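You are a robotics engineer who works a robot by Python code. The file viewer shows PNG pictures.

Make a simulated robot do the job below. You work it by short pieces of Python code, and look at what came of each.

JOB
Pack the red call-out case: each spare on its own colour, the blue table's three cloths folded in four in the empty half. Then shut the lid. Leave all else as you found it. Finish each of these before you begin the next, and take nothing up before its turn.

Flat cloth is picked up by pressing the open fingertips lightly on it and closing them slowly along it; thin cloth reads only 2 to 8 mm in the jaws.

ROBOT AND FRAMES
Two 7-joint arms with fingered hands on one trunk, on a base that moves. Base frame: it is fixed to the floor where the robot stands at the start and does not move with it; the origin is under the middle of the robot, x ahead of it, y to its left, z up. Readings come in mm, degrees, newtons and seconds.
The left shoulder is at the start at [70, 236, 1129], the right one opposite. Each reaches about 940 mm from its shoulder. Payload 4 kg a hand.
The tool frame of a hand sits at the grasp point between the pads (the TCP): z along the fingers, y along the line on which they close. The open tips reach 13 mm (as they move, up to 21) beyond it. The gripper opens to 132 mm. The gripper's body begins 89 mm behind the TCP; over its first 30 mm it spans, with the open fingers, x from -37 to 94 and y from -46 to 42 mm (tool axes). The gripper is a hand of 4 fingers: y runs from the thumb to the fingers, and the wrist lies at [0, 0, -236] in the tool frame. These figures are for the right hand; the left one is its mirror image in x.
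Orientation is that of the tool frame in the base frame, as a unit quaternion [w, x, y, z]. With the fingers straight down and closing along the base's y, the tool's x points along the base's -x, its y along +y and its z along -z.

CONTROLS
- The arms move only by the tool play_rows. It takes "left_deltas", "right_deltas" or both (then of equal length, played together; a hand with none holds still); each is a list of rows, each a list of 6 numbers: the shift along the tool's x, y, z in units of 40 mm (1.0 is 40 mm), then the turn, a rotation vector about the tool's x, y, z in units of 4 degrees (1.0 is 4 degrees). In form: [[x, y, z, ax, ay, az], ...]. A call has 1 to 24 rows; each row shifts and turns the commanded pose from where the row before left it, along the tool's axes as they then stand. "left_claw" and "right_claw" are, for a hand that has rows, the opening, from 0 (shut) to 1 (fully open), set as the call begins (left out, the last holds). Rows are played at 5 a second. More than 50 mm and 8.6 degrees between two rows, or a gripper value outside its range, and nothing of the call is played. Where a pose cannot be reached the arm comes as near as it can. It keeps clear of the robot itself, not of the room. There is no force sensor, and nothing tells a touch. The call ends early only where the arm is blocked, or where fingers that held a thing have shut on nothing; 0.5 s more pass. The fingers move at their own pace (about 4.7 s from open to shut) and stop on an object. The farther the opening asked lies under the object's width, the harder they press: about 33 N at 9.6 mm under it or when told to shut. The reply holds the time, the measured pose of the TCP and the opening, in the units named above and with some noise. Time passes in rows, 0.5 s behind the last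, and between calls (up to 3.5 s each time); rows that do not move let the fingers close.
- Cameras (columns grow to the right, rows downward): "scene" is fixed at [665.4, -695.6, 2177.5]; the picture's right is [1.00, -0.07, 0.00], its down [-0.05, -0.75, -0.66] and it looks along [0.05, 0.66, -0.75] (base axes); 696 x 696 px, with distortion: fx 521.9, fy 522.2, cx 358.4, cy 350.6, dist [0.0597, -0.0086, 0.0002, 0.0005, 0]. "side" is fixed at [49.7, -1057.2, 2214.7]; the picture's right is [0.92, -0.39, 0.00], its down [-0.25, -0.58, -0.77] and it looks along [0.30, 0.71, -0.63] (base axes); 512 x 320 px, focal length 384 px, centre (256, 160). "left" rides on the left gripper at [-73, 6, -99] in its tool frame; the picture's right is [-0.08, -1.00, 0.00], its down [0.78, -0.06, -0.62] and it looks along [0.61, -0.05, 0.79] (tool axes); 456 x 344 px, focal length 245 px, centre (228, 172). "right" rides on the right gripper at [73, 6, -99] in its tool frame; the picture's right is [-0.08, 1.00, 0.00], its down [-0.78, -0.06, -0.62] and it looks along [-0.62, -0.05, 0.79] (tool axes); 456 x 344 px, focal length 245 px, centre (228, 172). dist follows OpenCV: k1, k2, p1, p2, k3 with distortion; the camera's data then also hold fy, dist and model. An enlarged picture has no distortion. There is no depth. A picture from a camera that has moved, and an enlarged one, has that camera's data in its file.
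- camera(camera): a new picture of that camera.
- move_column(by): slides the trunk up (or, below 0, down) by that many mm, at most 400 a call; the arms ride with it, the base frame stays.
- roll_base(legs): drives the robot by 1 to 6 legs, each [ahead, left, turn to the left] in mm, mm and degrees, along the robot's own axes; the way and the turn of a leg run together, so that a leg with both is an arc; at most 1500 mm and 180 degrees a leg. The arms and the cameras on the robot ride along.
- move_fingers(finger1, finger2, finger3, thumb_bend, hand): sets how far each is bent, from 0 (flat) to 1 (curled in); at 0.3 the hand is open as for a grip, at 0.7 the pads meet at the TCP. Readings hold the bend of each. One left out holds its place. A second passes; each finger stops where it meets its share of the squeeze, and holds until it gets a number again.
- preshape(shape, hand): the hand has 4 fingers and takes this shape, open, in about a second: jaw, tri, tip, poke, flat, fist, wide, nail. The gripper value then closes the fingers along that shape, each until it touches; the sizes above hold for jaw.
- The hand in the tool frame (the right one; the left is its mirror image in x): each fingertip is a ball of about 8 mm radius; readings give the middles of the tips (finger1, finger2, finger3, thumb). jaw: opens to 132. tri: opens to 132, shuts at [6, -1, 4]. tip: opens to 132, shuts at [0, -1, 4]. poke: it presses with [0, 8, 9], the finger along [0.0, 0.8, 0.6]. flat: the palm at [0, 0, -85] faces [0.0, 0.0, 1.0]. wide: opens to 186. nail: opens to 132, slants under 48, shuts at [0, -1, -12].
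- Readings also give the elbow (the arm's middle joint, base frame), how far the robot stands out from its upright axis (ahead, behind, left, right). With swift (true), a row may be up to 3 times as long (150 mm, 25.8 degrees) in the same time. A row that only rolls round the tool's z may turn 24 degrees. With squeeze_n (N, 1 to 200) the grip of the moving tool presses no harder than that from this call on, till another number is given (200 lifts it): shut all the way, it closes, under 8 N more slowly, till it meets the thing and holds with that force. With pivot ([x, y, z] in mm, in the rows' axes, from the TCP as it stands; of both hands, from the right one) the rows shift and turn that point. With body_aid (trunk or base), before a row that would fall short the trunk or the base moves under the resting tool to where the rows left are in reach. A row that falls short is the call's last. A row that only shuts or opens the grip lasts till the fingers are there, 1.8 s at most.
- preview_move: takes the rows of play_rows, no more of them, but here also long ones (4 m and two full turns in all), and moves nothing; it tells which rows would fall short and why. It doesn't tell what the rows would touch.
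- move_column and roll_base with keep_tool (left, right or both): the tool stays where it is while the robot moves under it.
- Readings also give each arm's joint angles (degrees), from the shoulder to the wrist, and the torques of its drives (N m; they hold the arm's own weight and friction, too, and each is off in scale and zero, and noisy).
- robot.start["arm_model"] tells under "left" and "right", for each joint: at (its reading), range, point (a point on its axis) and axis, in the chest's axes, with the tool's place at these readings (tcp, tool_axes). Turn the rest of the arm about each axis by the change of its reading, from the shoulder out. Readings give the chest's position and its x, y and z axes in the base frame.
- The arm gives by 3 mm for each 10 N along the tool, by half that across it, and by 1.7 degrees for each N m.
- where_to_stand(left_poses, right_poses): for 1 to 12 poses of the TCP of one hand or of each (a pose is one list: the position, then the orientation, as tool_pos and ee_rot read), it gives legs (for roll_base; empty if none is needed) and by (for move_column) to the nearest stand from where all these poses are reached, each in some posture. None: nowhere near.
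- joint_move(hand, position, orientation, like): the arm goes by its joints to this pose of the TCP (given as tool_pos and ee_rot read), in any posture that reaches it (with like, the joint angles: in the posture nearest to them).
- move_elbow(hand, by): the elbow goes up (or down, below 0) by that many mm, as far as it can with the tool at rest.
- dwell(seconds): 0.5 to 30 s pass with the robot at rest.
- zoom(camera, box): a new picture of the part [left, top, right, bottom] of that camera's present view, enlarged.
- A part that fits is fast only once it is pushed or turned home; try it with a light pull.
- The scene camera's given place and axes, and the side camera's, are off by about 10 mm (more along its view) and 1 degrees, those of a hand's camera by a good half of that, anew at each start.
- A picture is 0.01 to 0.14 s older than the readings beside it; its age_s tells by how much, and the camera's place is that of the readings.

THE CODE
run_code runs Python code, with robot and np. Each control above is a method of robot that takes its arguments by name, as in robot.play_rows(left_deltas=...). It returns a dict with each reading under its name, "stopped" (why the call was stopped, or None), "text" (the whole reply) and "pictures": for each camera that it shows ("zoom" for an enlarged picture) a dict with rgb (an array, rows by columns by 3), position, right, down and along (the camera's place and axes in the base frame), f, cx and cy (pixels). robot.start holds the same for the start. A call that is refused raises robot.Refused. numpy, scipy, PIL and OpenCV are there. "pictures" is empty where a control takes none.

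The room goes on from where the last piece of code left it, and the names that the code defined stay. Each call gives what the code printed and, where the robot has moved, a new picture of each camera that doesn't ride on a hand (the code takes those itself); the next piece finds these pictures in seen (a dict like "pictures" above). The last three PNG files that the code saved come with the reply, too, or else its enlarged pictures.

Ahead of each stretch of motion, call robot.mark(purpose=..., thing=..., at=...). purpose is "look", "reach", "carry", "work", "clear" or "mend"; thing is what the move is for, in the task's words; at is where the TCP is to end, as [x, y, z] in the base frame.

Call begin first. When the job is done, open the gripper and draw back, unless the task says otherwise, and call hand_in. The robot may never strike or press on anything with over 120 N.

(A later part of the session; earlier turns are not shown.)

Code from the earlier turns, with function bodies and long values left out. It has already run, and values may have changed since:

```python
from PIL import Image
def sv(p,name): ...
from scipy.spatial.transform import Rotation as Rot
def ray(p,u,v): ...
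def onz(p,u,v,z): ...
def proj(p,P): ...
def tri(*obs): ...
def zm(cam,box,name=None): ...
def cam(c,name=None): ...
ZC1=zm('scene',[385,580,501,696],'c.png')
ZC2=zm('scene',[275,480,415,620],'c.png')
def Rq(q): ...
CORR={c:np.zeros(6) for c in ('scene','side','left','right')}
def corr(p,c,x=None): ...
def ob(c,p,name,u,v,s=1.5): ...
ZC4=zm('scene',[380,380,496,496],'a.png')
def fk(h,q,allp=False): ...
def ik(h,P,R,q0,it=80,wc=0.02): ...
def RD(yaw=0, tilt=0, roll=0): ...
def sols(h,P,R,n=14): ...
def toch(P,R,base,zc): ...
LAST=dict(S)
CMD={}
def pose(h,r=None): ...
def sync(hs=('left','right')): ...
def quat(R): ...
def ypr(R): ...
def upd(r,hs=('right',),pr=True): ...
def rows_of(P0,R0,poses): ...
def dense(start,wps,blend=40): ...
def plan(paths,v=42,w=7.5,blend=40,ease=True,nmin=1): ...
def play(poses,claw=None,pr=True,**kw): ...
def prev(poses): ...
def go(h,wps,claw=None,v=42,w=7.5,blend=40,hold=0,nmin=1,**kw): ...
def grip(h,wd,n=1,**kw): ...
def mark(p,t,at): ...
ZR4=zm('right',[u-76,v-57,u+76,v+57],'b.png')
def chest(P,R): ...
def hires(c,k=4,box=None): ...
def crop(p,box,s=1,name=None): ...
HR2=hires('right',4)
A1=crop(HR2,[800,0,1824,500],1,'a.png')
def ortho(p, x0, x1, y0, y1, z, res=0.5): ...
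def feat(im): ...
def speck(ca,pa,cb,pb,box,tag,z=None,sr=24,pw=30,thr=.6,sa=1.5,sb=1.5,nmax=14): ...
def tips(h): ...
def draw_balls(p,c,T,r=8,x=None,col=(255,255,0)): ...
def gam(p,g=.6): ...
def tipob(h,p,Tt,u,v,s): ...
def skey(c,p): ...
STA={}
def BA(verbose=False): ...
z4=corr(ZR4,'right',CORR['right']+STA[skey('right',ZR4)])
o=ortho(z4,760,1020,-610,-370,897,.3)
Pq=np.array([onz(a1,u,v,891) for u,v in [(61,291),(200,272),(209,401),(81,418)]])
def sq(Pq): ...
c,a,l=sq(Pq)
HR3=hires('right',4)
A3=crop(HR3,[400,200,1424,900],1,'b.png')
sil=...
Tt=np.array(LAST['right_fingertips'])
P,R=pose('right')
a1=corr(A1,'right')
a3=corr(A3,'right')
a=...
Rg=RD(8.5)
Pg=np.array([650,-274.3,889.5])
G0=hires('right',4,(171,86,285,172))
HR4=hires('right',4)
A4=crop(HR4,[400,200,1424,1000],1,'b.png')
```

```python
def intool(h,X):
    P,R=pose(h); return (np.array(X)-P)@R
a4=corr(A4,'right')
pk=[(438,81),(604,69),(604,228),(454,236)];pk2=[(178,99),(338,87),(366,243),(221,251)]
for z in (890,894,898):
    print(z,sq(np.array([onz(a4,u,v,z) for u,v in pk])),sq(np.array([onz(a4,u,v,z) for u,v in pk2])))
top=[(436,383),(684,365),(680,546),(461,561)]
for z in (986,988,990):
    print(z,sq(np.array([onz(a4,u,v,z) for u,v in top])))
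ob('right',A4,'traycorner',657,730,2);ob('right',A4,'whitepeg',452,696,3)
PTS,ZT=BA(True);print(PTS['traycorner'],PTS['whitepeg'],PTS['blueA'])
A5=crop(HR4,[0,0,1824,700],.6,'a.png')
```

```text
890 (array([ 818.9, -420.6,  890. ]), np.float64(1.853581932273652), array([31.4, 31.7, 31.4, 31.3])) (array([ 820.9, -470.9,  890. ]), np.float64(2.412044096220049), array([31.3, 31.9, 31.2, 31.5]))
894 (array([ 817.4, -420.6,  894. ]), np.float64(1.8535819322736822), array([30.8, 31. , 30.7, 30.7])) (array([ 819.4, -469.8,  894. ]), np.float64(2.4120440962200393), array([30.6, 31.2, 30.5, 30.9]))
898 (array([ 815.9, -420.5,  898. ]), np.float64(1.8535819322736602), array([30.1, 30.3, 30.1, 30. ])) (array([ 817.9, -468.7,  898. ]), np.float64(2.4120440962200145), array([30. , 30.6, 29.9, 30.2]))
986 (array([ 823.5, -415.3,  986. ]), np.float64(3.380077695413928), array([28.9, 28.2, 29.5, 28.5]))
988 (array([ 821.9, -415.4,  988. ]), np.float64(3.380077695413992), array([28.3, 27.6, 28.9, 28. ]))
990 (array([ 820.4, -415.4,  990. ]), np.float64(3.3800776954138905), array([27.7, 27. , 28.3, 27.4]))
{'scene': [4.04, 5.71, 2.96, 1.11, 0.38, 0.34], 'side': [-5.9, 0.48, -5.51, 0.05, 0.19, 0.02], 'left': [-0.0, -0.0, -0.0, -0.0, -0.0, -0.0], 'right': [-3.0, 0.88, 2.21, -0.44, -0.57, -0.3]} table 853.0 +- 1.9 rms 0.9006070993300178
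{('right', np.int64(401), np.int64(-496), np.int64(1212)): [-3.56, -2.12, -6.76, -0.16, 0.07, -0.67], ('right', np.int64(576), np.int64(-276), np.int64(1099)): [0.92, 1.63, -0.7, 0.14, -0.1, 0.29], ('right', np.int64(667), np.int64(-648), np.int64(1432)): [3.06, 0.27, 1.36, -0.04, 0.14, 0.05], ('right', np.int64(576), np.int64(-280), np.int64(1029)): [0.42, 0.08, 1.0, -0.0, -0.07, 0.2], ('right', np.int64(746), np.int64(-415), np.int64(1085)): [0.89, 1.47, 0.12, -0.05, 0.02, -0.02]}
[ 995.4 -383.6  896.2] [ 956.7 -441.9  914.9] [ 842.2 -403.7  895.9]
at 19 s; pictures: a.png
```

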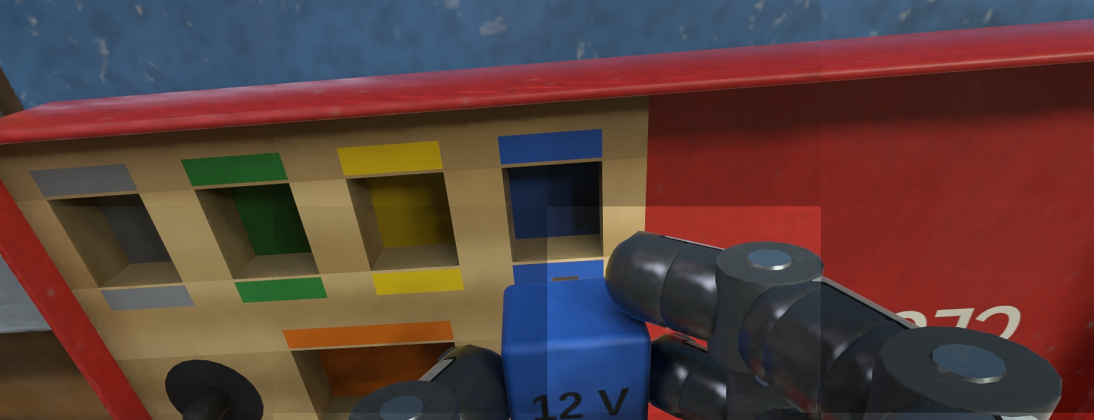

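```python
a4=corr(A4,'right')
for z in (958,962,966): print(z,onz(a4,440,278,z),onz(a4,436,383,988))
for z in (948,952): print('pin',onz(a4,541,261,z))
P,R=CMD['right']
go('right',[(P+[-4.3,-5.2,-41],RD(0.8))],v=20)
HR5=hires('right',4);A6=crop(HR5,[400,200,1424,1000],1,'b.png');A7=crop(HR5,[0,100,900,900],1,'a.png')
```

```text
958 [ 810.7 -432.   958. ] [ 808.9 -430.1  988. ]
962 [ 808.7 -431.6  962. ] [ 808.9 -430.1  988. ]
966 [ 806.7 -431.1  966. ] [ 808.9 -430.1  988. ]
pin [ 813.2 -417.8  948. ]
pin [ 811.3 -417.8  952. ]
right [ 816.9 -422.8  944.7] ypr [1.1 0.1 0.3] w 20.9 q [101, 39, -124, 93, -63, 7, 52] t 20.8
at 21 s; pictures: scene, side, b.png, a.png
```

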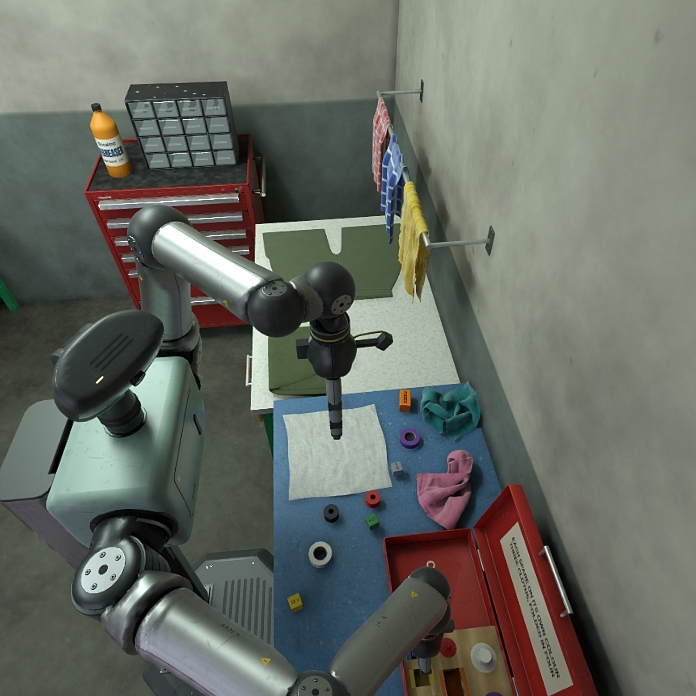

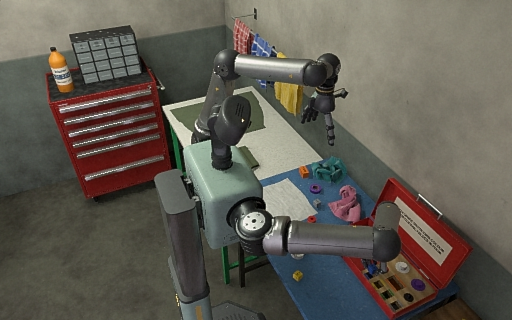

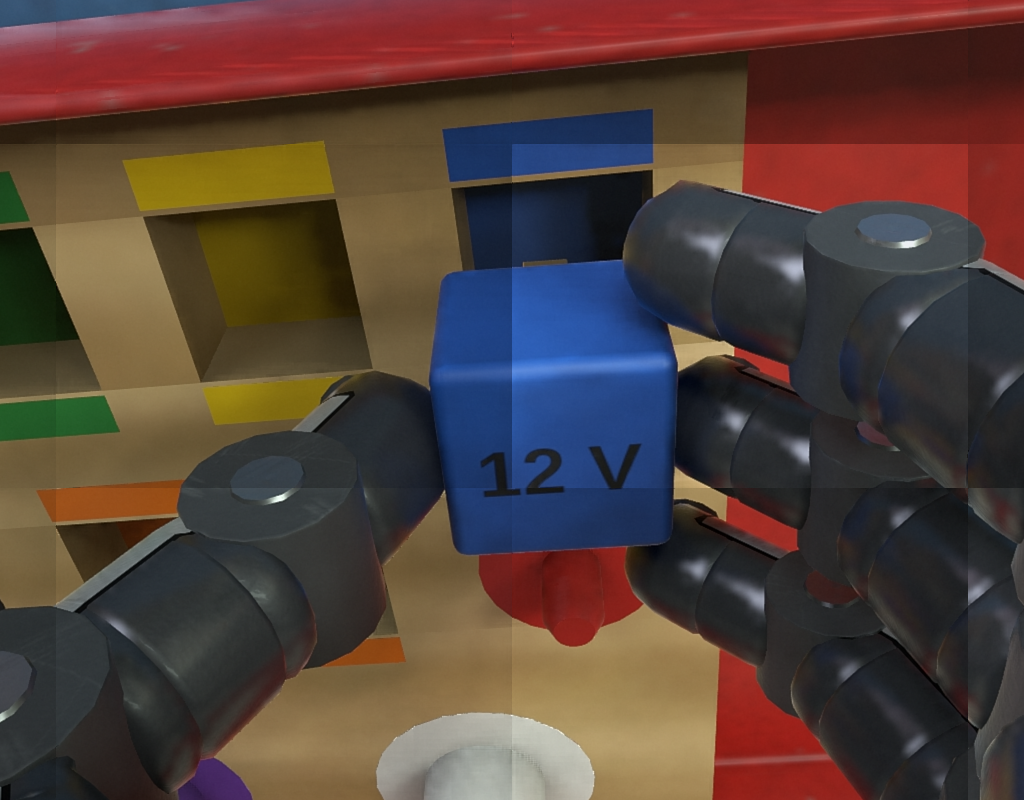

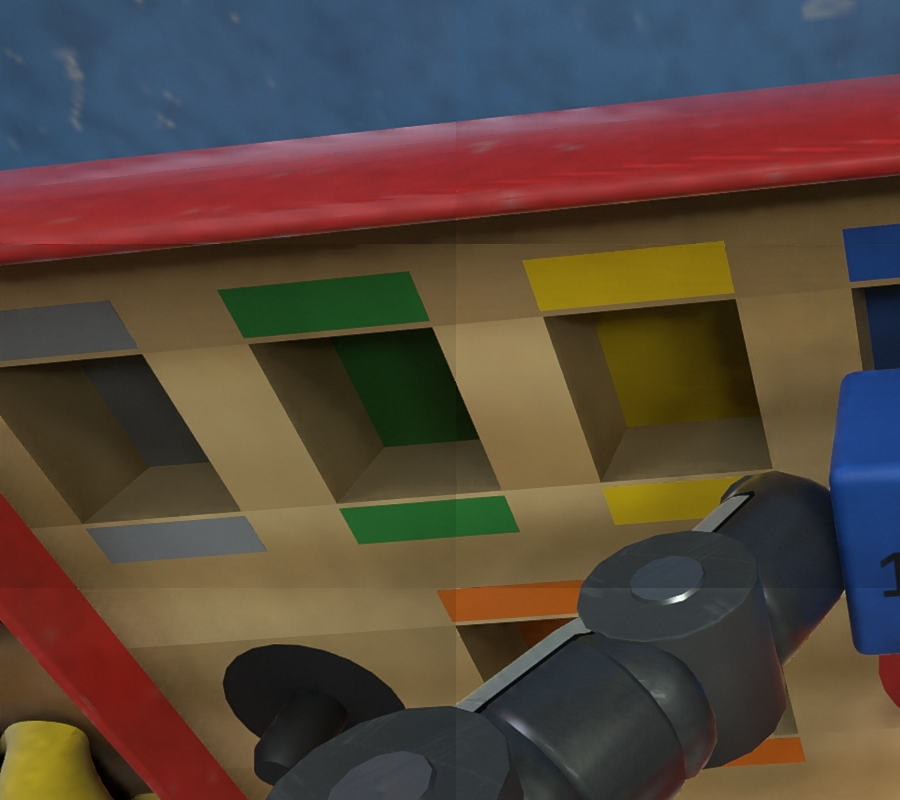

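```python
print(LAST['right_fingertips'])
a4=corr(A4,'right');a5=corr(A5,'right');a6=corr(A6,'right');a7=corr(A7,'right')
for n,a,b in [('bl1',(438,81),(452,189)),('bl2',(604,69),(652,170)),('ye1',(178,99),(145,217)),('ye2',(338,87),(335,199)),('ye3',(366,243),(372,367)),('ye4',(221,251),(202,382)),('yefloor',(240,212),(227,326)),('or1',(72,351),(38,491)),('ors',(84,385),(54,526))]:
    print(n,tri((a4,*a),(a6,*b)))
    ob('right',A4,n,*a,1.5);ob('right',A6,n,*b,1.5)
for n,a,b in [('gn1',(195,190),(249,345)),('gn4',(236,279),(337,503)),('gy2',(138,194),(143,355)),('gy4',(100,288),(84,523))]:
    print(n,tri((a5,*a),(a7,*b)))
    ob('right',A5,n,*a,1.5);ob('right',A7,n,*b,1.5)
ob('right',A6,'redpeg',574,630,3)
for n,uv in [('bl1',(146,381)),('bl2',(146,381))][:0]: pass
for n,uv in [('bl2',(146,381)),('bl1',(157,478)),('ye2',(170,533)),('ye1',(183,635)),('ye3',(254,523)),('ye4',(271,624))]: ob('scene',ZC1,n,*uv,1.5)
PTS,ZT=BA(True); print({k:v for k,v in PTS.items() if k[:2] in('bl','ye','gn','gy','or','re','wh','ca','tr')})
a6=corr(A6,'right')
zt=894
print([onz(a6,u,v,zt) for u,v in [(452,189),(652,170)]])
print(sq(np.array([onz(a6,u,v,946.6) for u,v in [(430,378),(676,359),(672,541),(455,556)]])),onz(a6,442,273,921))
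```

```text
[[23.0, 17.7, 4.4], [-0.4, 22.1, 6.2], [-23.5, 17.5, 5.1], [0.7, -20.9, 3.9]]
bl1 (array([ 803.3, -436.7,  891.1]), [0.0, 0.0])
bl2 (array([ 801.8, -405.3,  891.8]), [0.2, 0.2])
ye1 (array([ 805.2, -486.8,  891.3]), [0.0, 0.0])
ye2 (array([ 803.9, -455.7,  891. ]), [0.1, 0.1])
ye3 (array([ 836.3, -454.6,  889.6]), [0.1, 0.1])
ye4 (array([ 835.4, -484.6,  893.5]), [0.1, 0.1])
yefloor (array([ 836.1, -485.7,  871.8]), [0.1, 0.1])
or1 (array([ 858.8, -523.6,  893.2]), [0.0, 0.0])
ors (array([ 867.8, -523.6,  893.3]), [0.0, 0.0])
gn1 (array([ 806.4, -535.6,  893.7]), [0.1, 0.1])
gn4 (array([ 836.2, -532.6,  895.8]), [0.3, 0.3])
gy2 (array([ 807.9, -556. ,  891.7]), [0.1, 0.1])
gy4 (array([ 840. , -585. ,  892.6]), [0.1, 0.1])
{'scene': [4.19, 7.05, 2.44, 1.13, 0.36, 0.4], 'side': [-5.7, 0.13, -4.82, 0.02, 0.18, 0.06], 'left': [-0.0, 0.0, -0.0, -0.0, 0.0, 0.0], 'right': [-2.64, 0.92, 2.19, -0.39, -0.72, -0.23]} table 853.6 +- 1.6 rms 0.8728993536319496
{('right', np.int64(401), np.int64(-496), np.int64(1212)): [-3.48, -2.01, -8.02, -0.16, 0.08, -0.8], ('right', np.int64(576), np.int64(-276), np.int64(1099)): [0.62, 1.3, -1.16, 0.13, -0.11, 0.2], ('right', np.int64(667), np.int64(-648), np.int64(1432)): [3.31, 0.03, 1.0, -0.01, 0.18, 0.03], ('right', np.int64(576), np.int64(-280), np.int64(1029)): [-0.08, -0.2, 0.43, 0.01, -0.06, 0.14], ('right', np.int64(746), np.int64(-415), np.int64(1085)): [1.02, 0.87, 0.7, -0.09, 0.0, 0.09], ('right', np.int64(742), np.int64(-418), np.int64(1043)): [1.01, 1.67, 0.88, 0.01, -0.05, 0.09]}
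{'bl1': array([ 802.8, -435.2,  897.1]), 'bl2': array([ 802.4, -404.6,  895.3]), 'blueA': array([ 841.2, -404.4,  896.4]), 'blueB': array([ 842.9, -433.8,  895.7]), 'caseNE': array([ 988.4, -171.7,  909.2]), 'caseNW': array([ 773.9, -179.3,  907.9]), 'caseSE': array([ 999.5, -589.2,  914.5]), 'caseSW': array([ 778.3, -597.5,  920.8]), 'gn1': array([ 806.2, -532.1,  897.7]), 'gn4': array([ 835.4, -529.6,  899.4]), 'gy2': array([ 807.9, -552.6,  894.9]), 'gy4': array([ 839.3, -581.3,  895.8]), 'or1': array([ 858. , -521. ,  896.5]), 'ors': array([ 866.9, -521.1,  896.4]), 'redpeg': array([ 882.4, -420.1,  913.6]), 'traycorner': array([ 994.2, -384.5,  896.5]), 'white': array([ 612.3, -188.4,  872.4]), 'whitepeg': array([ 955.7, -442.6,  915. ]), 'ye1': array([ 804.5, -483.6,  897. ]), 'ye2': array([ 803.3, -453.3,  897.5]), 'ye3': array([ 834.1, -452.3,  896.6]), 'ye4': array([ 835.2, -482.7,  896.6]), 'yefloor': array([ 835.3, -483.3,  876.5])}
[array([ 802.1, -436.3,  894. ]), array([ 800.8, -405.4,  894. ])]
(array([ 816.8, -421.5,  946.6]), np.float64(1.5494772154031085), array([28. , 27.4, 28.4, 27.6])) [ 803.  -436.1  921. ]
at 21 s; pictures: none, as the robot has not moved
```

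```python
print([onz(a6,540,71,z) for z in (905,910,915)])
P,R=CMD['right']; Rn=RD(1.4)
go('right',[(P+[0,1,-10],Rn),([P[0],P[1]+1,913],Rn)],v=9,blend=5)
print(LAST['right_fingertips'],LAST['right_joint torques'])
HR6=hires('right',4,(100,50,356,250));sv(HR6,'a.png')
```

```text
[array([ 782.3, -421.8,  905. ]), array([ 780.9, -421.8,  910. ]), array([ 779.5, -421.8,  915. ])]
right [ 817.2 -421.4  914.1] ypr [ 1.6 -0.   0.2] w 20.9 q [97, 38, -124, 90, -60, 5, 51] t 22.0
[[23.0, 17.7, 4.4], [-0.4, 22.1, 6.2], [-23.5, 17.5, 5.1], [0.7, -20.9, 3.9]] [22.83, -0.54, 8.65, -0.68, 0.2, 0.06, 0.06]
at 22 s; pictures: scene, side, a.png
```

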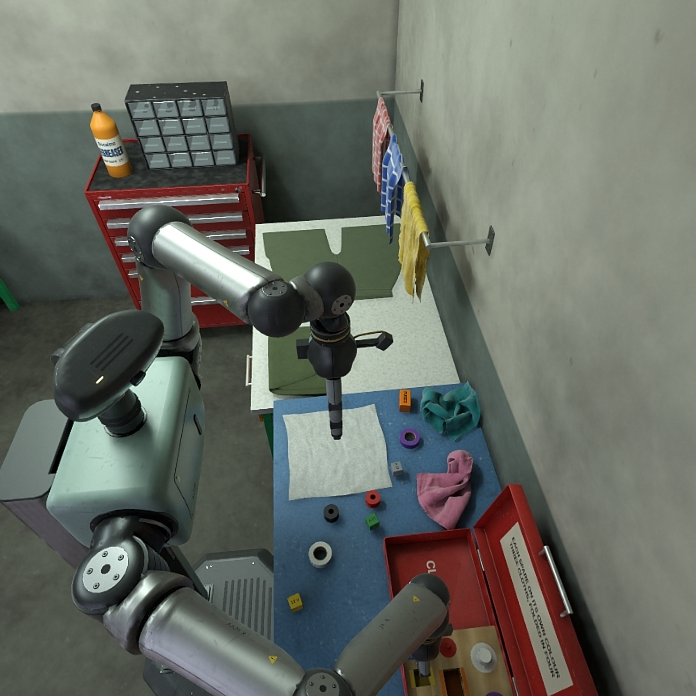

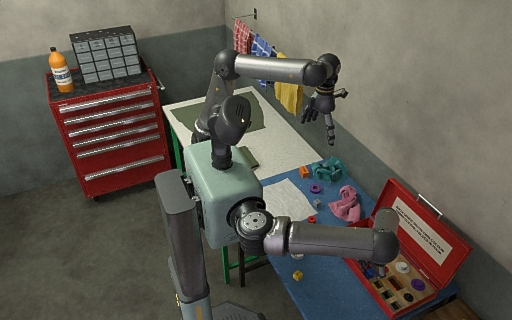

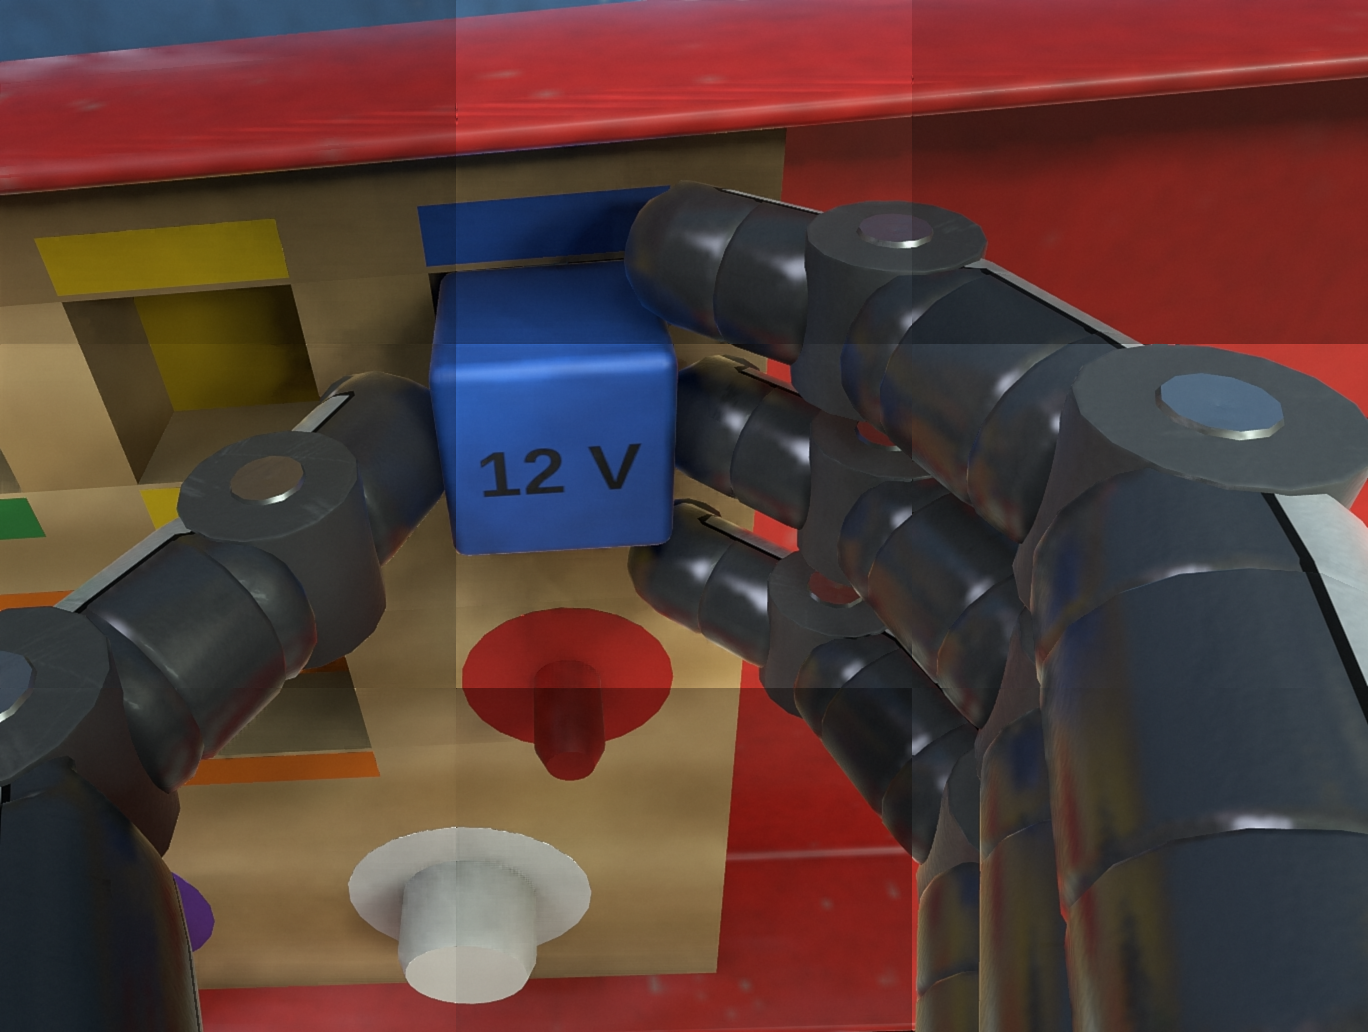

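```python
h6=corr(HR6,'right');a4=corr(A4,'right')
for n,a,b in [('bl1',(438,81),(429,273)),('ye1',(178,99),(63,301)),('ye2',(338,87),(291,284)),('ye4',(221,251),(138,483)),('yefloor',(240,212),(174,410)),('traycorner',(657,730),(716,972)),('whitepeg',(452,696),(468,974))]:
    print(n,tri((a4,*a),(h6,*b))); ob('right',HR6,n,*b,1.5)
ob('right',HR6,'redpeg',571,766,3)
PTS,ZT=BA(True)
print(sq(np.array([onz(corr(HR6,'right'),u,v,915.5) for u,v in [(430,378),(676,359),(672,541),(455,556)]])))
```

```text
bl1 (array([ 803.1, -436.7,  891.2]), [0.0, 0.0])
ye1 (array([ 804.5, -486.6,  892.3]), [0.2, 0.2])
ye2 (array([ 803.6, -455.6,  891.6]), [0.1, 0.1])
ye4 (array([ 835.1, -484.9,  893.5]), [0.2, 0.2])
yefloor (array([ 835.5, -485.6,  872.6]), [0.0, 0.0])
traycorner (array([ 995.8, -384.7,  893.7]), [0.0, 0.0])
whitepeg (array([ 956.9, -443.5,  911.8]), [0.4, 0.4])
{'scene': [3.89, 6.93, 2.82, 1.12, 0.37, 0.44], 'side': [-5.61, 0.02, -4.3, 0.01, 0.18, 0.11], 'left': [0.0, -0.0, 0.0, 0.0, -0.0, -0.0], 'right': [-2.65, 0.99, 2.2, -0.36, -0.71, -0.22]} table 853.7 +- 1.5 rms 0.866788594724711
{('right', np.int64(401), np.int64(-496), np.int64(1212)): [-3.47, -1.94, -7.73, -0.13, 0.09, -0.79], ('right', np.int64(576), np.int64(-276), np.int64(1099)): [0.53, 1.15, -1.35, 0.15, -0.12, 0.21], ('right', np.int64(667), np.int64(-648), np.int64(1432)): [3.31, -0.14, 1.02, 0.01, 0.17, 0.03], ('right', np.int64(576), np.int64(-280), np.int64(1029)): [-0.15, -0.43, 0.15, 0.01, -0.07, 0.15], ('right', np.int64(746), np.int64(-415), np.int64(1085)): [0.83, 0.51, 0.63, -0.04, -0.0, 0.07], ('right', np.int64(742), np.int64(-418), np.int64(1043)): [0.75, 1.19, 0.46, -0.01, -0.02, 0.07], ('right', np.int64(743), np.int64(-418), np.int64(1013)): [0.58, 1.38, 0.96, -0.09, -0.0, 0.02]}
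(array([ 817.6, -420.5,  915.5]), np.float64(2.001955713745035), array([28.1, 27.5, 28.6, 27.7]))
at 22 s; pictures: none, as the robot has not moved
```

```python
c2=corr(ZC2,'scene');c4=corr(ZC4,'scene')
EST={}
for n,c_,pts in [('yellow',c2,[(65,578),(119,557),(138,613),(83,639)]),('blue',c2,[(272,496),(328,486),(338,544),(281,557)]),('green',c2,[(448,190),(494,169),(518,213),(472,235)]),('gray',c4,[(63,499),(121,488),(138,537),(79,551)])]:
    EST[n]=sq(np.array([onz(c_,u,v,891.5) for u,v in pts]));print(n,EST[n])
P,R=CMD['right']
go('right',[([P[0],P[1],909.5],R)],v=9)
def release(h,thing,wd=36,n=1):
    P,R=CMD[h]; mark('clear',thing,P+[0,0,50]); grip(h,wd,n=n)
release('right','blue spare')
c,a,_=EST['yellow'];P,R=CMD['right']
mark('reach','yellow spare',[c[0],c[1],889.5])
p=plan({'right':[([P[0],P[1],965],R),([c[0]+40,c[1]-20,960],RD(a)),([c[0],c[1],930],RD(a))]},blend=30);print(prev(p))
play(p,{'right':48})
HR=hires('right',4,(114,60,342,232));sv(HR,'a.png')
zm('side',[360,240,440,320],'b.png');
```

```text
yellow (array([ 554.8, -299.4,  891.5]), np.float64(18.14365502027735), array([26.2, 26.9, 26.9, 28.6]))
blue (array([ 650.6, -273. ,  891.5]), np.float64(6.510279399689173), array([26.9, 27. , 27.2, 28.2]))
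green (array([ 749.8, -122.8,  891.5]), np.float64(21.611277626324952), array([26.5, 26.5, 26.4, 26.8]))
gray (array([831.6,  22.4, 891.5]), np.float64(8.909487684217018), array([27.6, 26.1, 28.1, 27.4]))
right [ 816.9 -421.6  910.3] ypr [ 1.6 -0.   0.2] w 20.9 q [97, 38, -124, 90, -60, 5, 51] t 22.6
right [ 816.8 -421.4  910.6] ypr [ 1.6 -0.   0.2] w 36.5 q [97, 38, -124, 90, -60, 5, 51] t 24.2
every row is in reach
right fingertips at the last pose, as now bent (base frame): [[525.0, -283.0, 925.0], [546.0, -275.0, 925.0], [568.0, -268.0, 925.0], [564.0, -326.0, 927.0]]
right [ 554.2 -300.   930.2] ypr [18.6 -0.   0.2] w 47.7 q [95, 30, -123, 140, -67, -20, 86] t 26.8
at 27 s; pictures: scene, side, a.png, b.png
```

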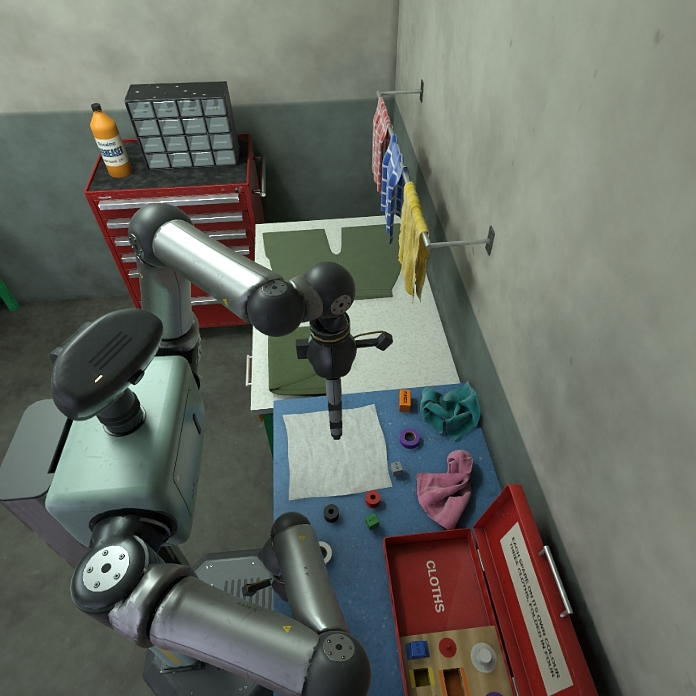

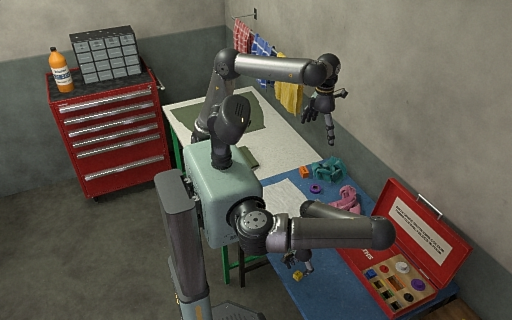

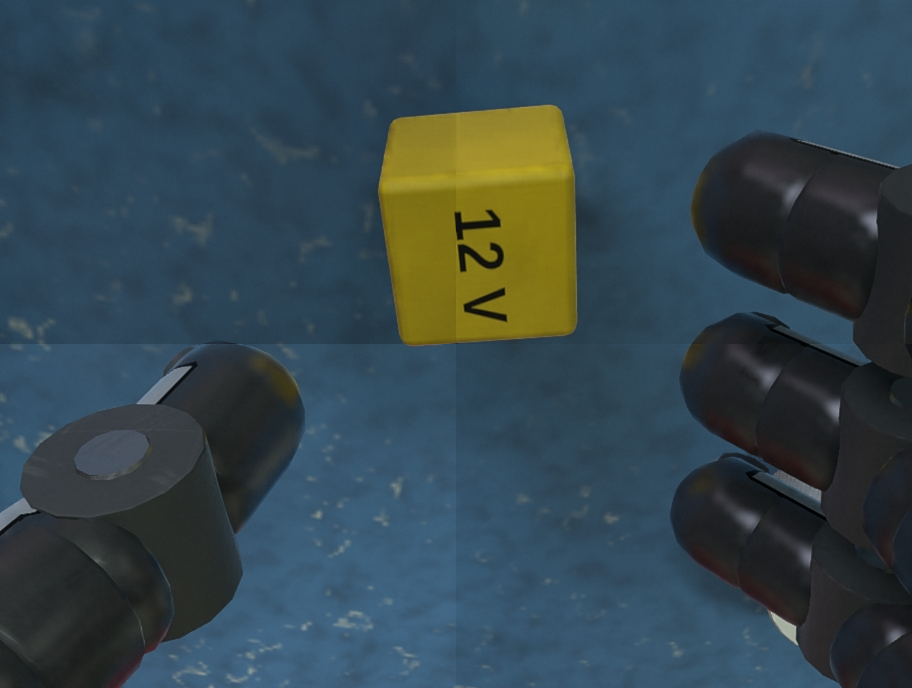

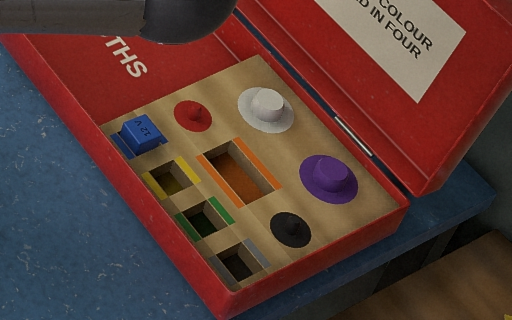

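```python
def toolplane(p,h,u,v,x):
    P,R=pose(h);o,d=ray(corr(p,h),u,v);o=R.T@(o-P);d=R.T@d;return o+d*(x-o[0])/d[0]
print(LAST['right_fingertips'],toolplane(HR,'right',113,454,10.5))
def onz_t(p,h,PR,u,v,x):
    P,R=PR;o,d=ray(corr(p,h),u,v);o=R.T@(o-P);d=R.T@d;return o+d*(x-o[0])/d[0]
PR6=(np.array([817.2,-421.4,914.1]),RD(1.6))
print('thumb knuckle',onz_t(HR6,'right',PR6,267,479,10.5),'f1 knuckle',onz_t(HR6,'right',PR6,897,231,33.5),onz_t(HR6,'right',PR6,1220,404,35))
hq=corr(HR,'right')
c,a,l=sq(np.array([onz(hq,u,v,891.5) for u,v in [(379,187),(575,170),(577,334),(402,347)]]));print(c,a,l)
```

```text
[[22.6, 32.3, 5.4], [-0.2, 32.1, 4.6], [-23.0, 31.4, 3.9], [-0.4, -32.8, 2.5]] [ 10.5 -39.9 -16.8]
thumb knuckle [ 10.5 -29.8 -15.3] f1 knuckle [ 33.5  32.5 -14.7] [ 35.   43.  -45.7]
[ 553.8 -300.8  891.5] 19.20785530924006 [28.7 27.8 28.7 27.8]
at 27 s; pictures: none, as the robot has not moved
```

```python
POCK={'yellow':np.array([819.6,-470.3]),'green':np.array([821.5,-519.7]),'gray':np.array([823.4,-569.2])}
def pick_relay(n,c,a):
    Rg=RD(a-0.3);Pg=np.array([c[0],c[1],889.5])+Rg[:,1]*0.3
    mark('reach',n+' spare',Pg); go('right',[(Pg,Rg)],v=18); grip('right',21,n=3,squeeze_n=15); print(LAST['right_fingertips'])
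    assert 19<LAST['right_width']<31
    return Pg,Rg
def carry_relay(n,Pg,Rg,zh=945):
    T=POCK[n]+[-0.3,-1.2]; mark('carry',n+' spare',[*T,912])
    p=plan({'right':[([Pg[0],Pg[1],975],Rg),([T[0],T[1],975],RD(1.4)),([T[0],T[1],zh],RD(1.4))]},blend=35)
    play(p); print(LAST['right_fingertips'])
    H=hires('right',4,(114,60,342,232));sv(H,'a.png');return H
Pg,Rg=pick_relay('yellow',c,a)
HR=carry_relay('yellow',Pg,Rg)
```

```text
right [ 553.5 -301.2  889.3] ypr [19.1 -0.2  0.2] w 47.7 q [90, 30, -126, 135, -63, -25, 80] t 27.9
right [ 553.6 -301.2  889.7] ypr [19.1 -0.   0.2] w 22.0 q [90, 30, -126, 135, -63, -25, 80] t 29.8
[[22.7, 15.0, 4.1], [-0.5, 22.9, 6.4], [-22.9, 12.7, 2.1], [0.1, -17.2, 2.3]]
right [ 820.5 -470.5  946.4] ypr [1.7 0.1 0.5] w 20.9 q [102, 44, -125, 91, -63, 8, 45] t 33.3
  off by right [1.2 1.  1.4]
[[23.2, 16.8, 4.9], [0.6, 22.0, 5.7], [-22.1, 14.9, 5.1], [-0.3, -19.7, 4.2]]
at 33 s; pictures: scene, side, a.png
```

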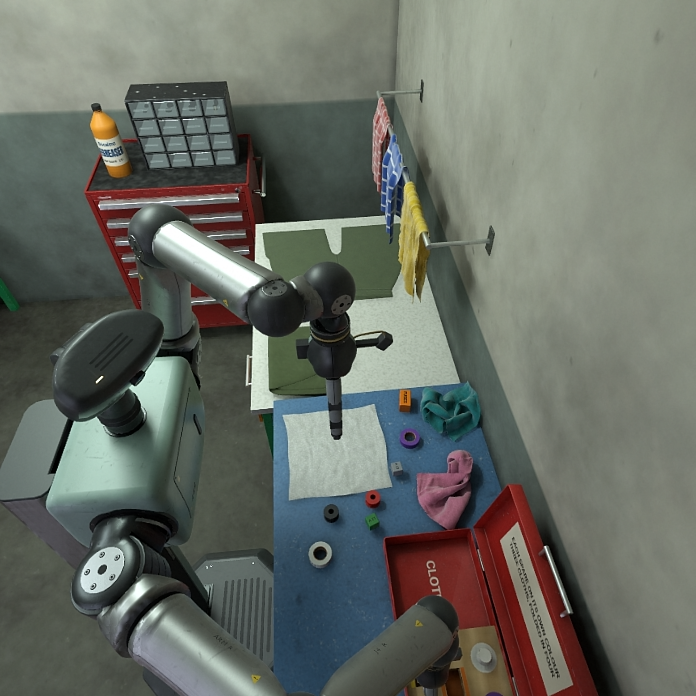

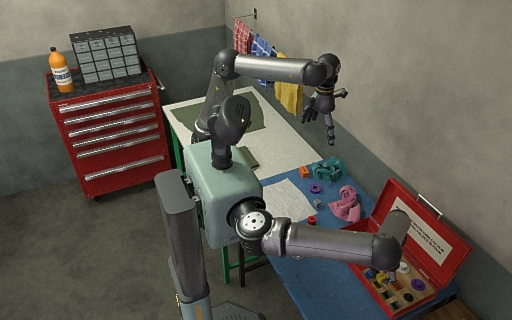

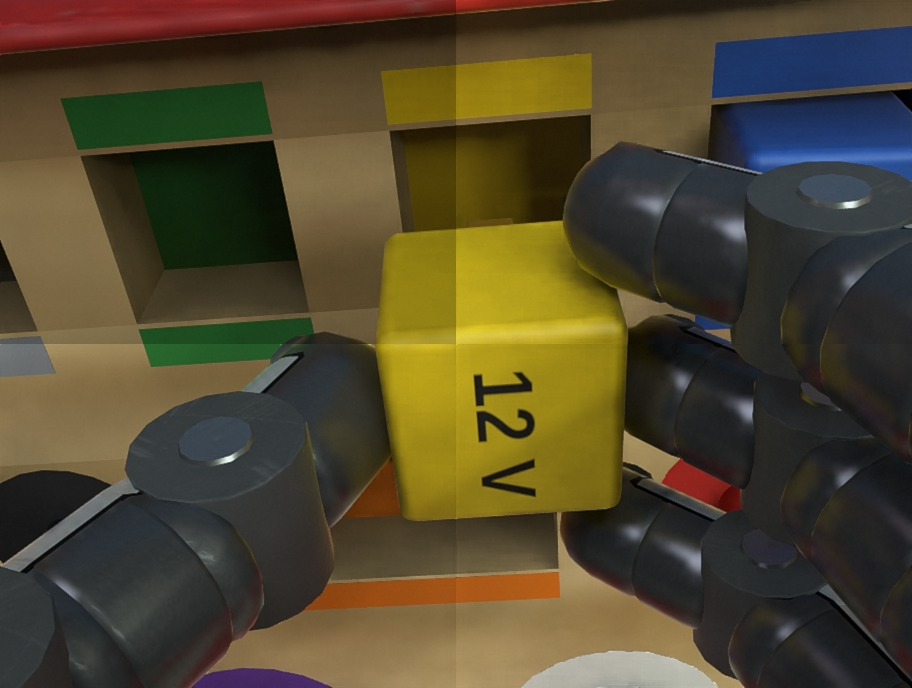

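```python
def relay_fix(H,pk,top,bl,zt=892.5):
    q=corr(H,'right');P,R=pose('right')
    a,b=[onz(q,u,v,zt) for u,v in pk];d=(b-a)/np.linalg.norm(b-a);pc=(a+b)/2+15.6*np.array([d[1],-d[0],0]);py=np.degrees(np.arctan2(-d[0],d[1]))
    c,an,l=sq(np.array([onz(q,u,v,P[2]+1.7) for u,v in top]))
    print('pocket',pc,py,np.linalg.norm(b-a),'relay',c,an,l,'tilt',onz(q,*bl,P[2]+1.7-25.6)-onz(q,*top[0],P[2]+1.7))
    return (pc-c)[:2],2.1-an
d,da=relay_fix(HR,[(389,131),(591,115)],[(377,340),(627,321),(621,506),(402,522)],(385,236));print(d,da)
```

```text
pocket [ 819.3 -469.5  892.5] 2.03498683780541 31.53635866924917 relay [ 821.2 -469.   948.1] 2.251631259954627 [28.5 28.  28.9 28.5] tilt [ -0.4  -0.9 -25.6]
[-1.9 -0.5] -0.15163125995462678
at 33 s; pictures: none, as the robot has not moved
```

```python
def insert(d,da,z,zmid=936):
    P,R=CMD['right'];Rn=Rot.from_euler('z',da,degrees=True).as_matrix()@R;dz=pose('right')[0][2]-P[2]
    go('right',[([P[0]+d[0],P[1]+d[1],zmid],Rn),([P[0]+d[0],P[1]+d[1],z-dz],Rn)],v=10,blend=3); print(LAST['right_fingertips'])
    H=hires('right',4,(114,60,342,232));sv(H,'a.png');return H
HR=insert([-1.7,-0.2],0,914.5)
```

```text
right [ 819.5 -470.8  914.3] ypr [1.8 0.1 0.3] w 22.0 q [98, 43, -126, 89, -60, 6, 44] t 34.7
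  off by right [1.9 0.9 1.2]
[[23.2, 16.8, 4.9], [0.3, 21.4, 6.1], [-22.2, 16.6, 4.6], [-0.2, -20.9, 2.2]]
at 35 s; pictures: scene, side, a.png
```

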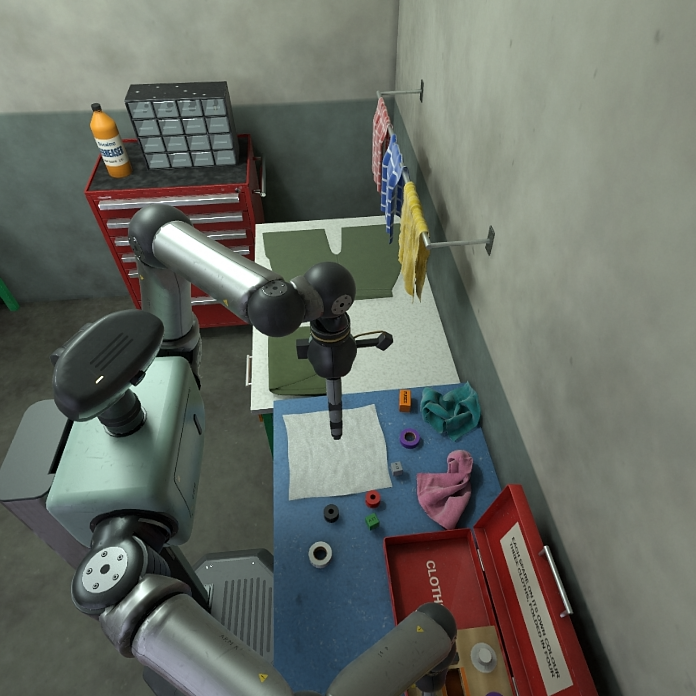

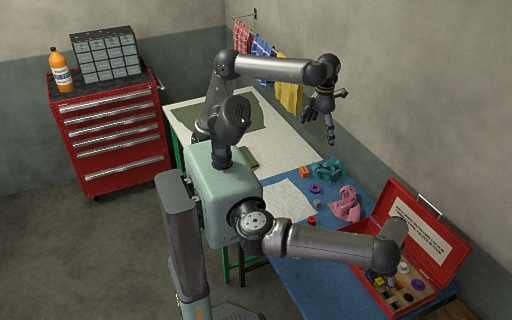

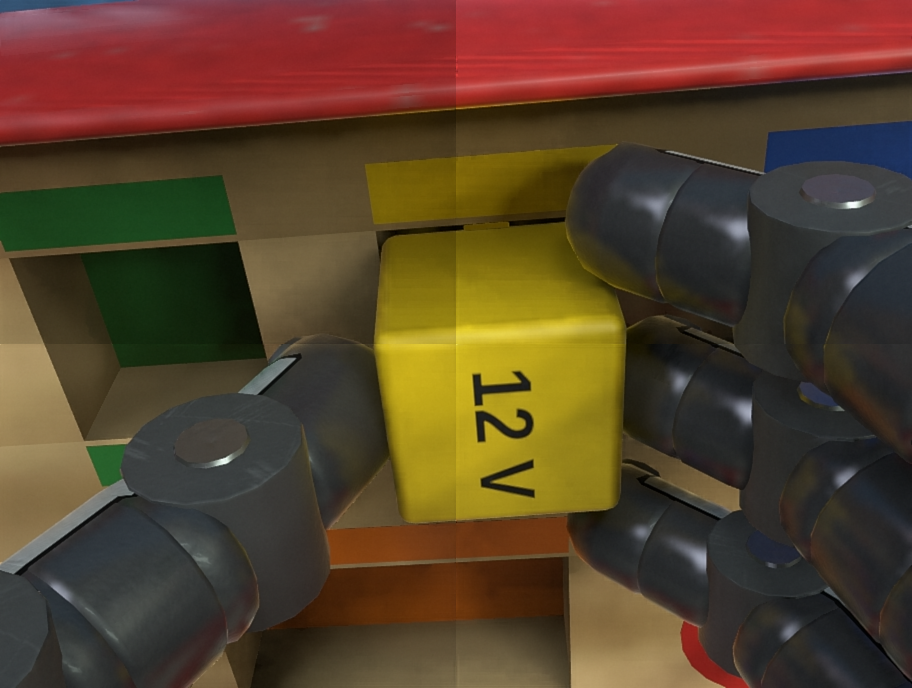

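```python
release('right','yellow spare',32)
sync(['right']);c,a,_=EST['green'];a=a-90;P,R=CMD['right']
mark('reach','green spare',[c[0],c[1],889.5])
p=plan({'right':[([P[0],P[1],968],R),([c[0],c[1]-25,965],RD(a)),([c[0],c[1],930],RD(a))]},blend=30);t=prev(p);print(t)
assert t.startswith('every')
play(p,{'right':46})
HR=hires('right',4,(114,60,342,232));sv(HR,'a.png')
zm('side',[360,240,440,320],'b.png');
```

```text
right [ 819.4 -471.2  914.8] ypr [1.7 0.1 0.3] w 29.7 q [98, 43, -126, 89, -60, 6, 44] t 36.1
  off by right [1.8 0.5 1.7]
every row is in reach
right fingertips at the last pose, as now bent (base frame): [[762.0, -93.0, 925.0], [772.0, -114.0, 925.0], [778.0, -136.0, 925.0], [726.0, -132.0, 926.0]]
right [ 749.2 -122.5  930.9] ypr [-68.4  -0.    0.2] w 44.7 q [90, 4, -110, 87, -71, 1, 152] t 39.9
at 40 s; pictures: scene, side, a.png, b.png
```

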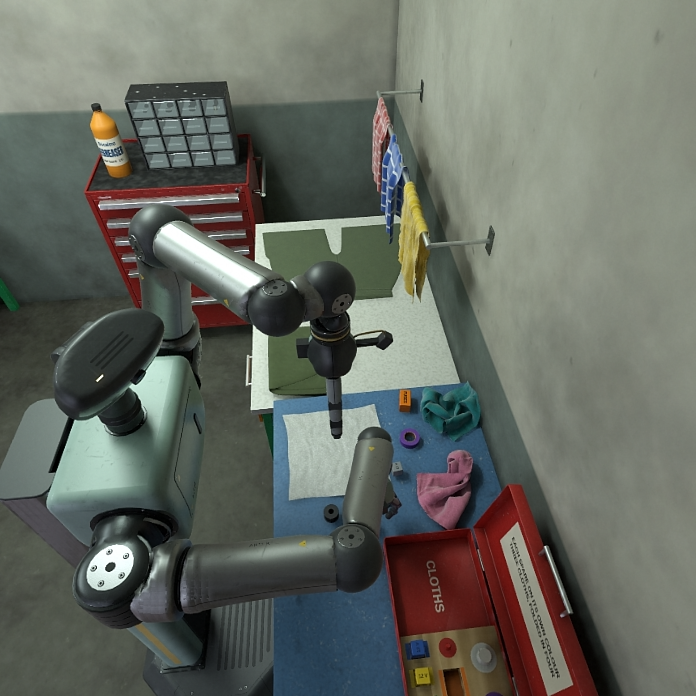

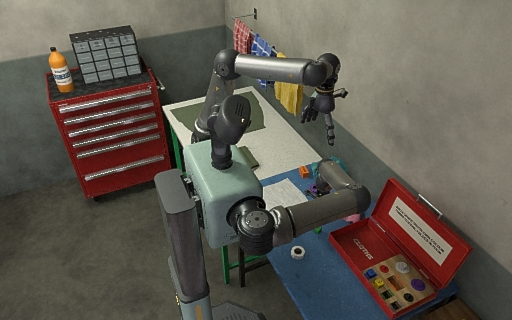

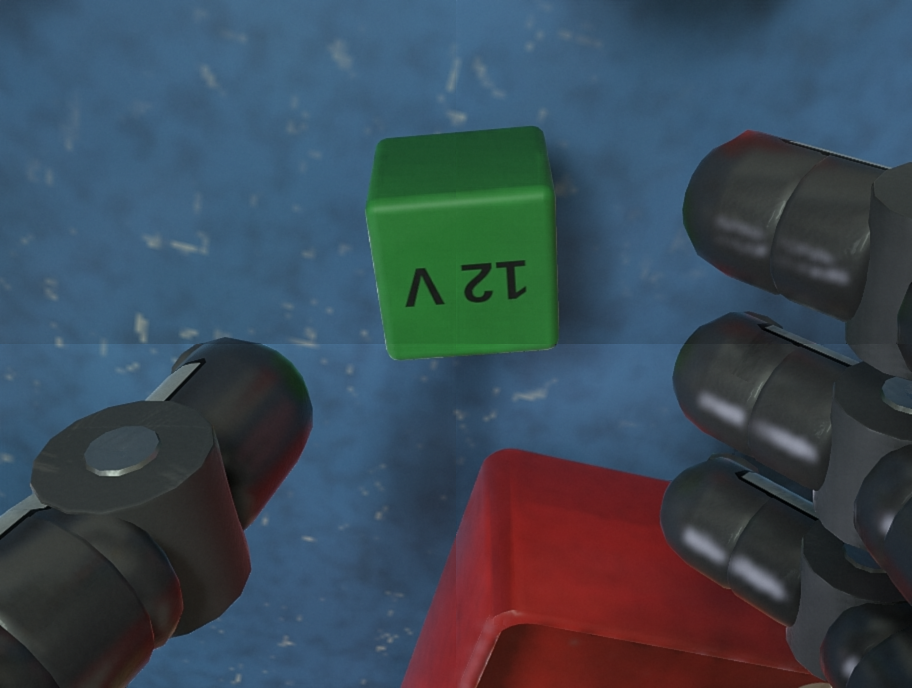

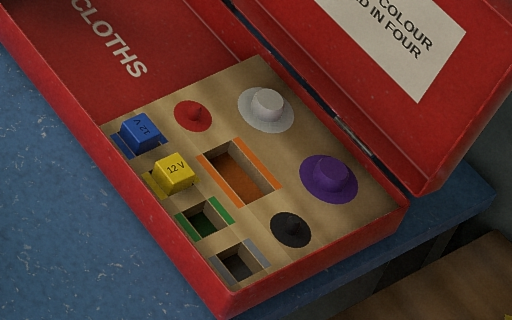

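```python
hq=corr(HR,'right')
for z in (888,891.5): 
    c,a,l=sq(np.array([onz(hq,u,v,z) for u,v in [(365,207),(555,190),(558,347),(389,361)]]));print(c,a,l)
```

```text
[ 747.1 -129.   888. ] 22.340537085947616 [29.1 28.  28.8 28.2]
[ 746.6 -127.2  891.5] 22.340537085947652 [28.3 27.3 28.1 27.5]
at 40 s; pictures: none, as the robot has not moved
```

```python
sync(['right'])
Pg,Rg=pick_relay('green',np.array([746.7,-127.6]),-67.7)
POCK['green']=POCK['green']+[-1,0.3]
HR=carry_relay('green',Pg,Rg)
```

```text
right [ 746.8 -127.6  888.6] ypr [-67.8   0.2  -0.1] w 44.7 q [86, 4, -112, 85, -68, -2, 150] t 41.1
right [ 746.8 -127.9  888.6] ypr [-67.8   0.2  -0.1] w 22.7 q [86, 4, -112, 85, -68, -2, 150] t 42.8
[[22.8, 17.3, 5.7], [0.3, 21.2, 6.7], [-23.2, 15.3, 4.1], [0.3, -20.6, 3.1]]
right [ 819.3 -522.7  943.7] ypr [ 1.1  0.1 -0.1] w 22.7 q [101, 49, -125, 88, -64, 8, 37] t 46.2
  off by right [-0.9 -2.1 -1.3]
[[22.8, 17.3, 5.7], [-0.3, 19.7, 6.4], [-23.6, 17.5, 4.0], [0.4, -21.8, 3.6]]
at 46 s; pictures: scene, side, a.png
```

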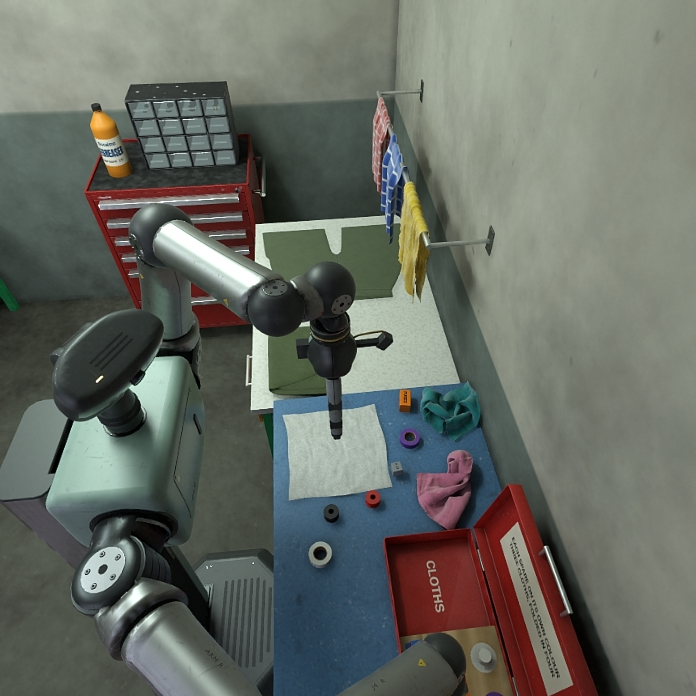

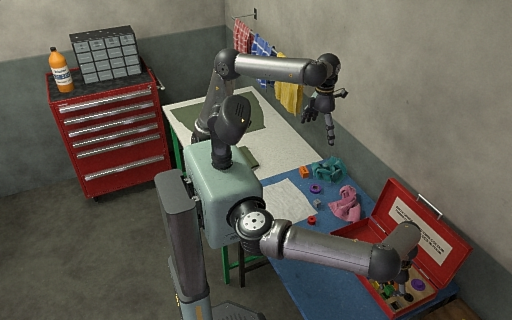

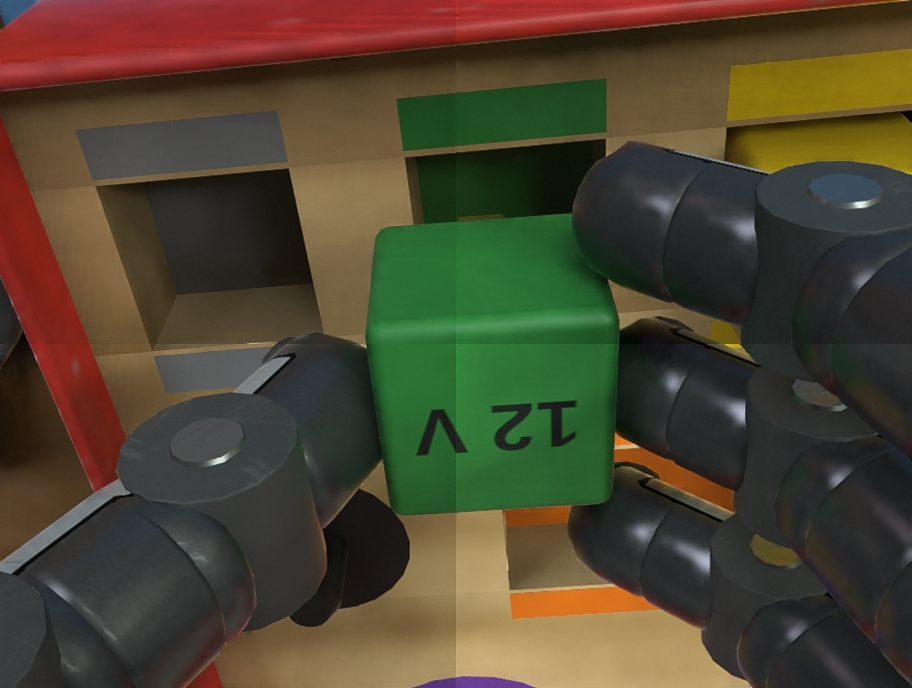

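```python
d,da=relay_fix(HR,[(405,157),(606,138)],[(366,333),(618,313),(613,501),(393,516)],(376,228));print(d,da)
q=corr(HR,'right')
print('gray',sq(np.array([onz(q,u,v,892.5) for u,v in [(97,186),(289,168),(324,335),(152,349)]])))
print('side rim',[onz(q,u,v,911) for u,v in [(0,115),(120,428),(0,275),(87,500)]],'front rim',[onz(q,u,v,911) for u,v in [(100,80),(800,5)]])
```

```text
pocket [ 821.2 -518.4  892.5] 2.2073077769849845 31.39118754656329 relay [ 819.2 -522.   945.4] 1.3944863055179688 [28.7 28.3 29.  28.4] tilt [ -0.7  -0.6 -25.6]
[1.9 3.6] 0.7055136944820313
gray (array([ 823. , -568.3,  892.5]), np.float64(1.9970011739322577), array([31.3, 31.1, 31.4, 31.1]))
side rim [array([ 789.8, -586.8,  911. ]), array([ 842.8, -585.2,  911. ]), array([ 813.4, -595.3,  911. ]), array([ 858.4, -595.5,  911. ])] front rim [array([ 786.1, -572.1,  911. ]), array([ 782.2, -482.1,  911. ])]
at 46 s; pictures: none, as the robot has not moved
```

```python
print([onz(q,u,v,892.5) for u,v in [(0,115),(120,428)]])
HR=insert([2.7,3.7],0.7,914.0)
```

```text
[array([ 795.9, -596. ,  892.5]), array([ 856.4, -594.2,  892.5])]
right [ 822.5 -518.3  913.9] ypr [ 1.9  0.  -0.3] w 23.1 q [97, 47, -125, 85, -61, 7, 36] t 48.1
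  off by right [-0.4 -1.4 -1.4]
[[22.8, 17.3, 5.7], [-0.3, 20.0, 4.6], [-23.6, 17.5, 4.0], [0.4, -21.8, 3.6]]
at 48 s; pictures: scene, side, a.png
```

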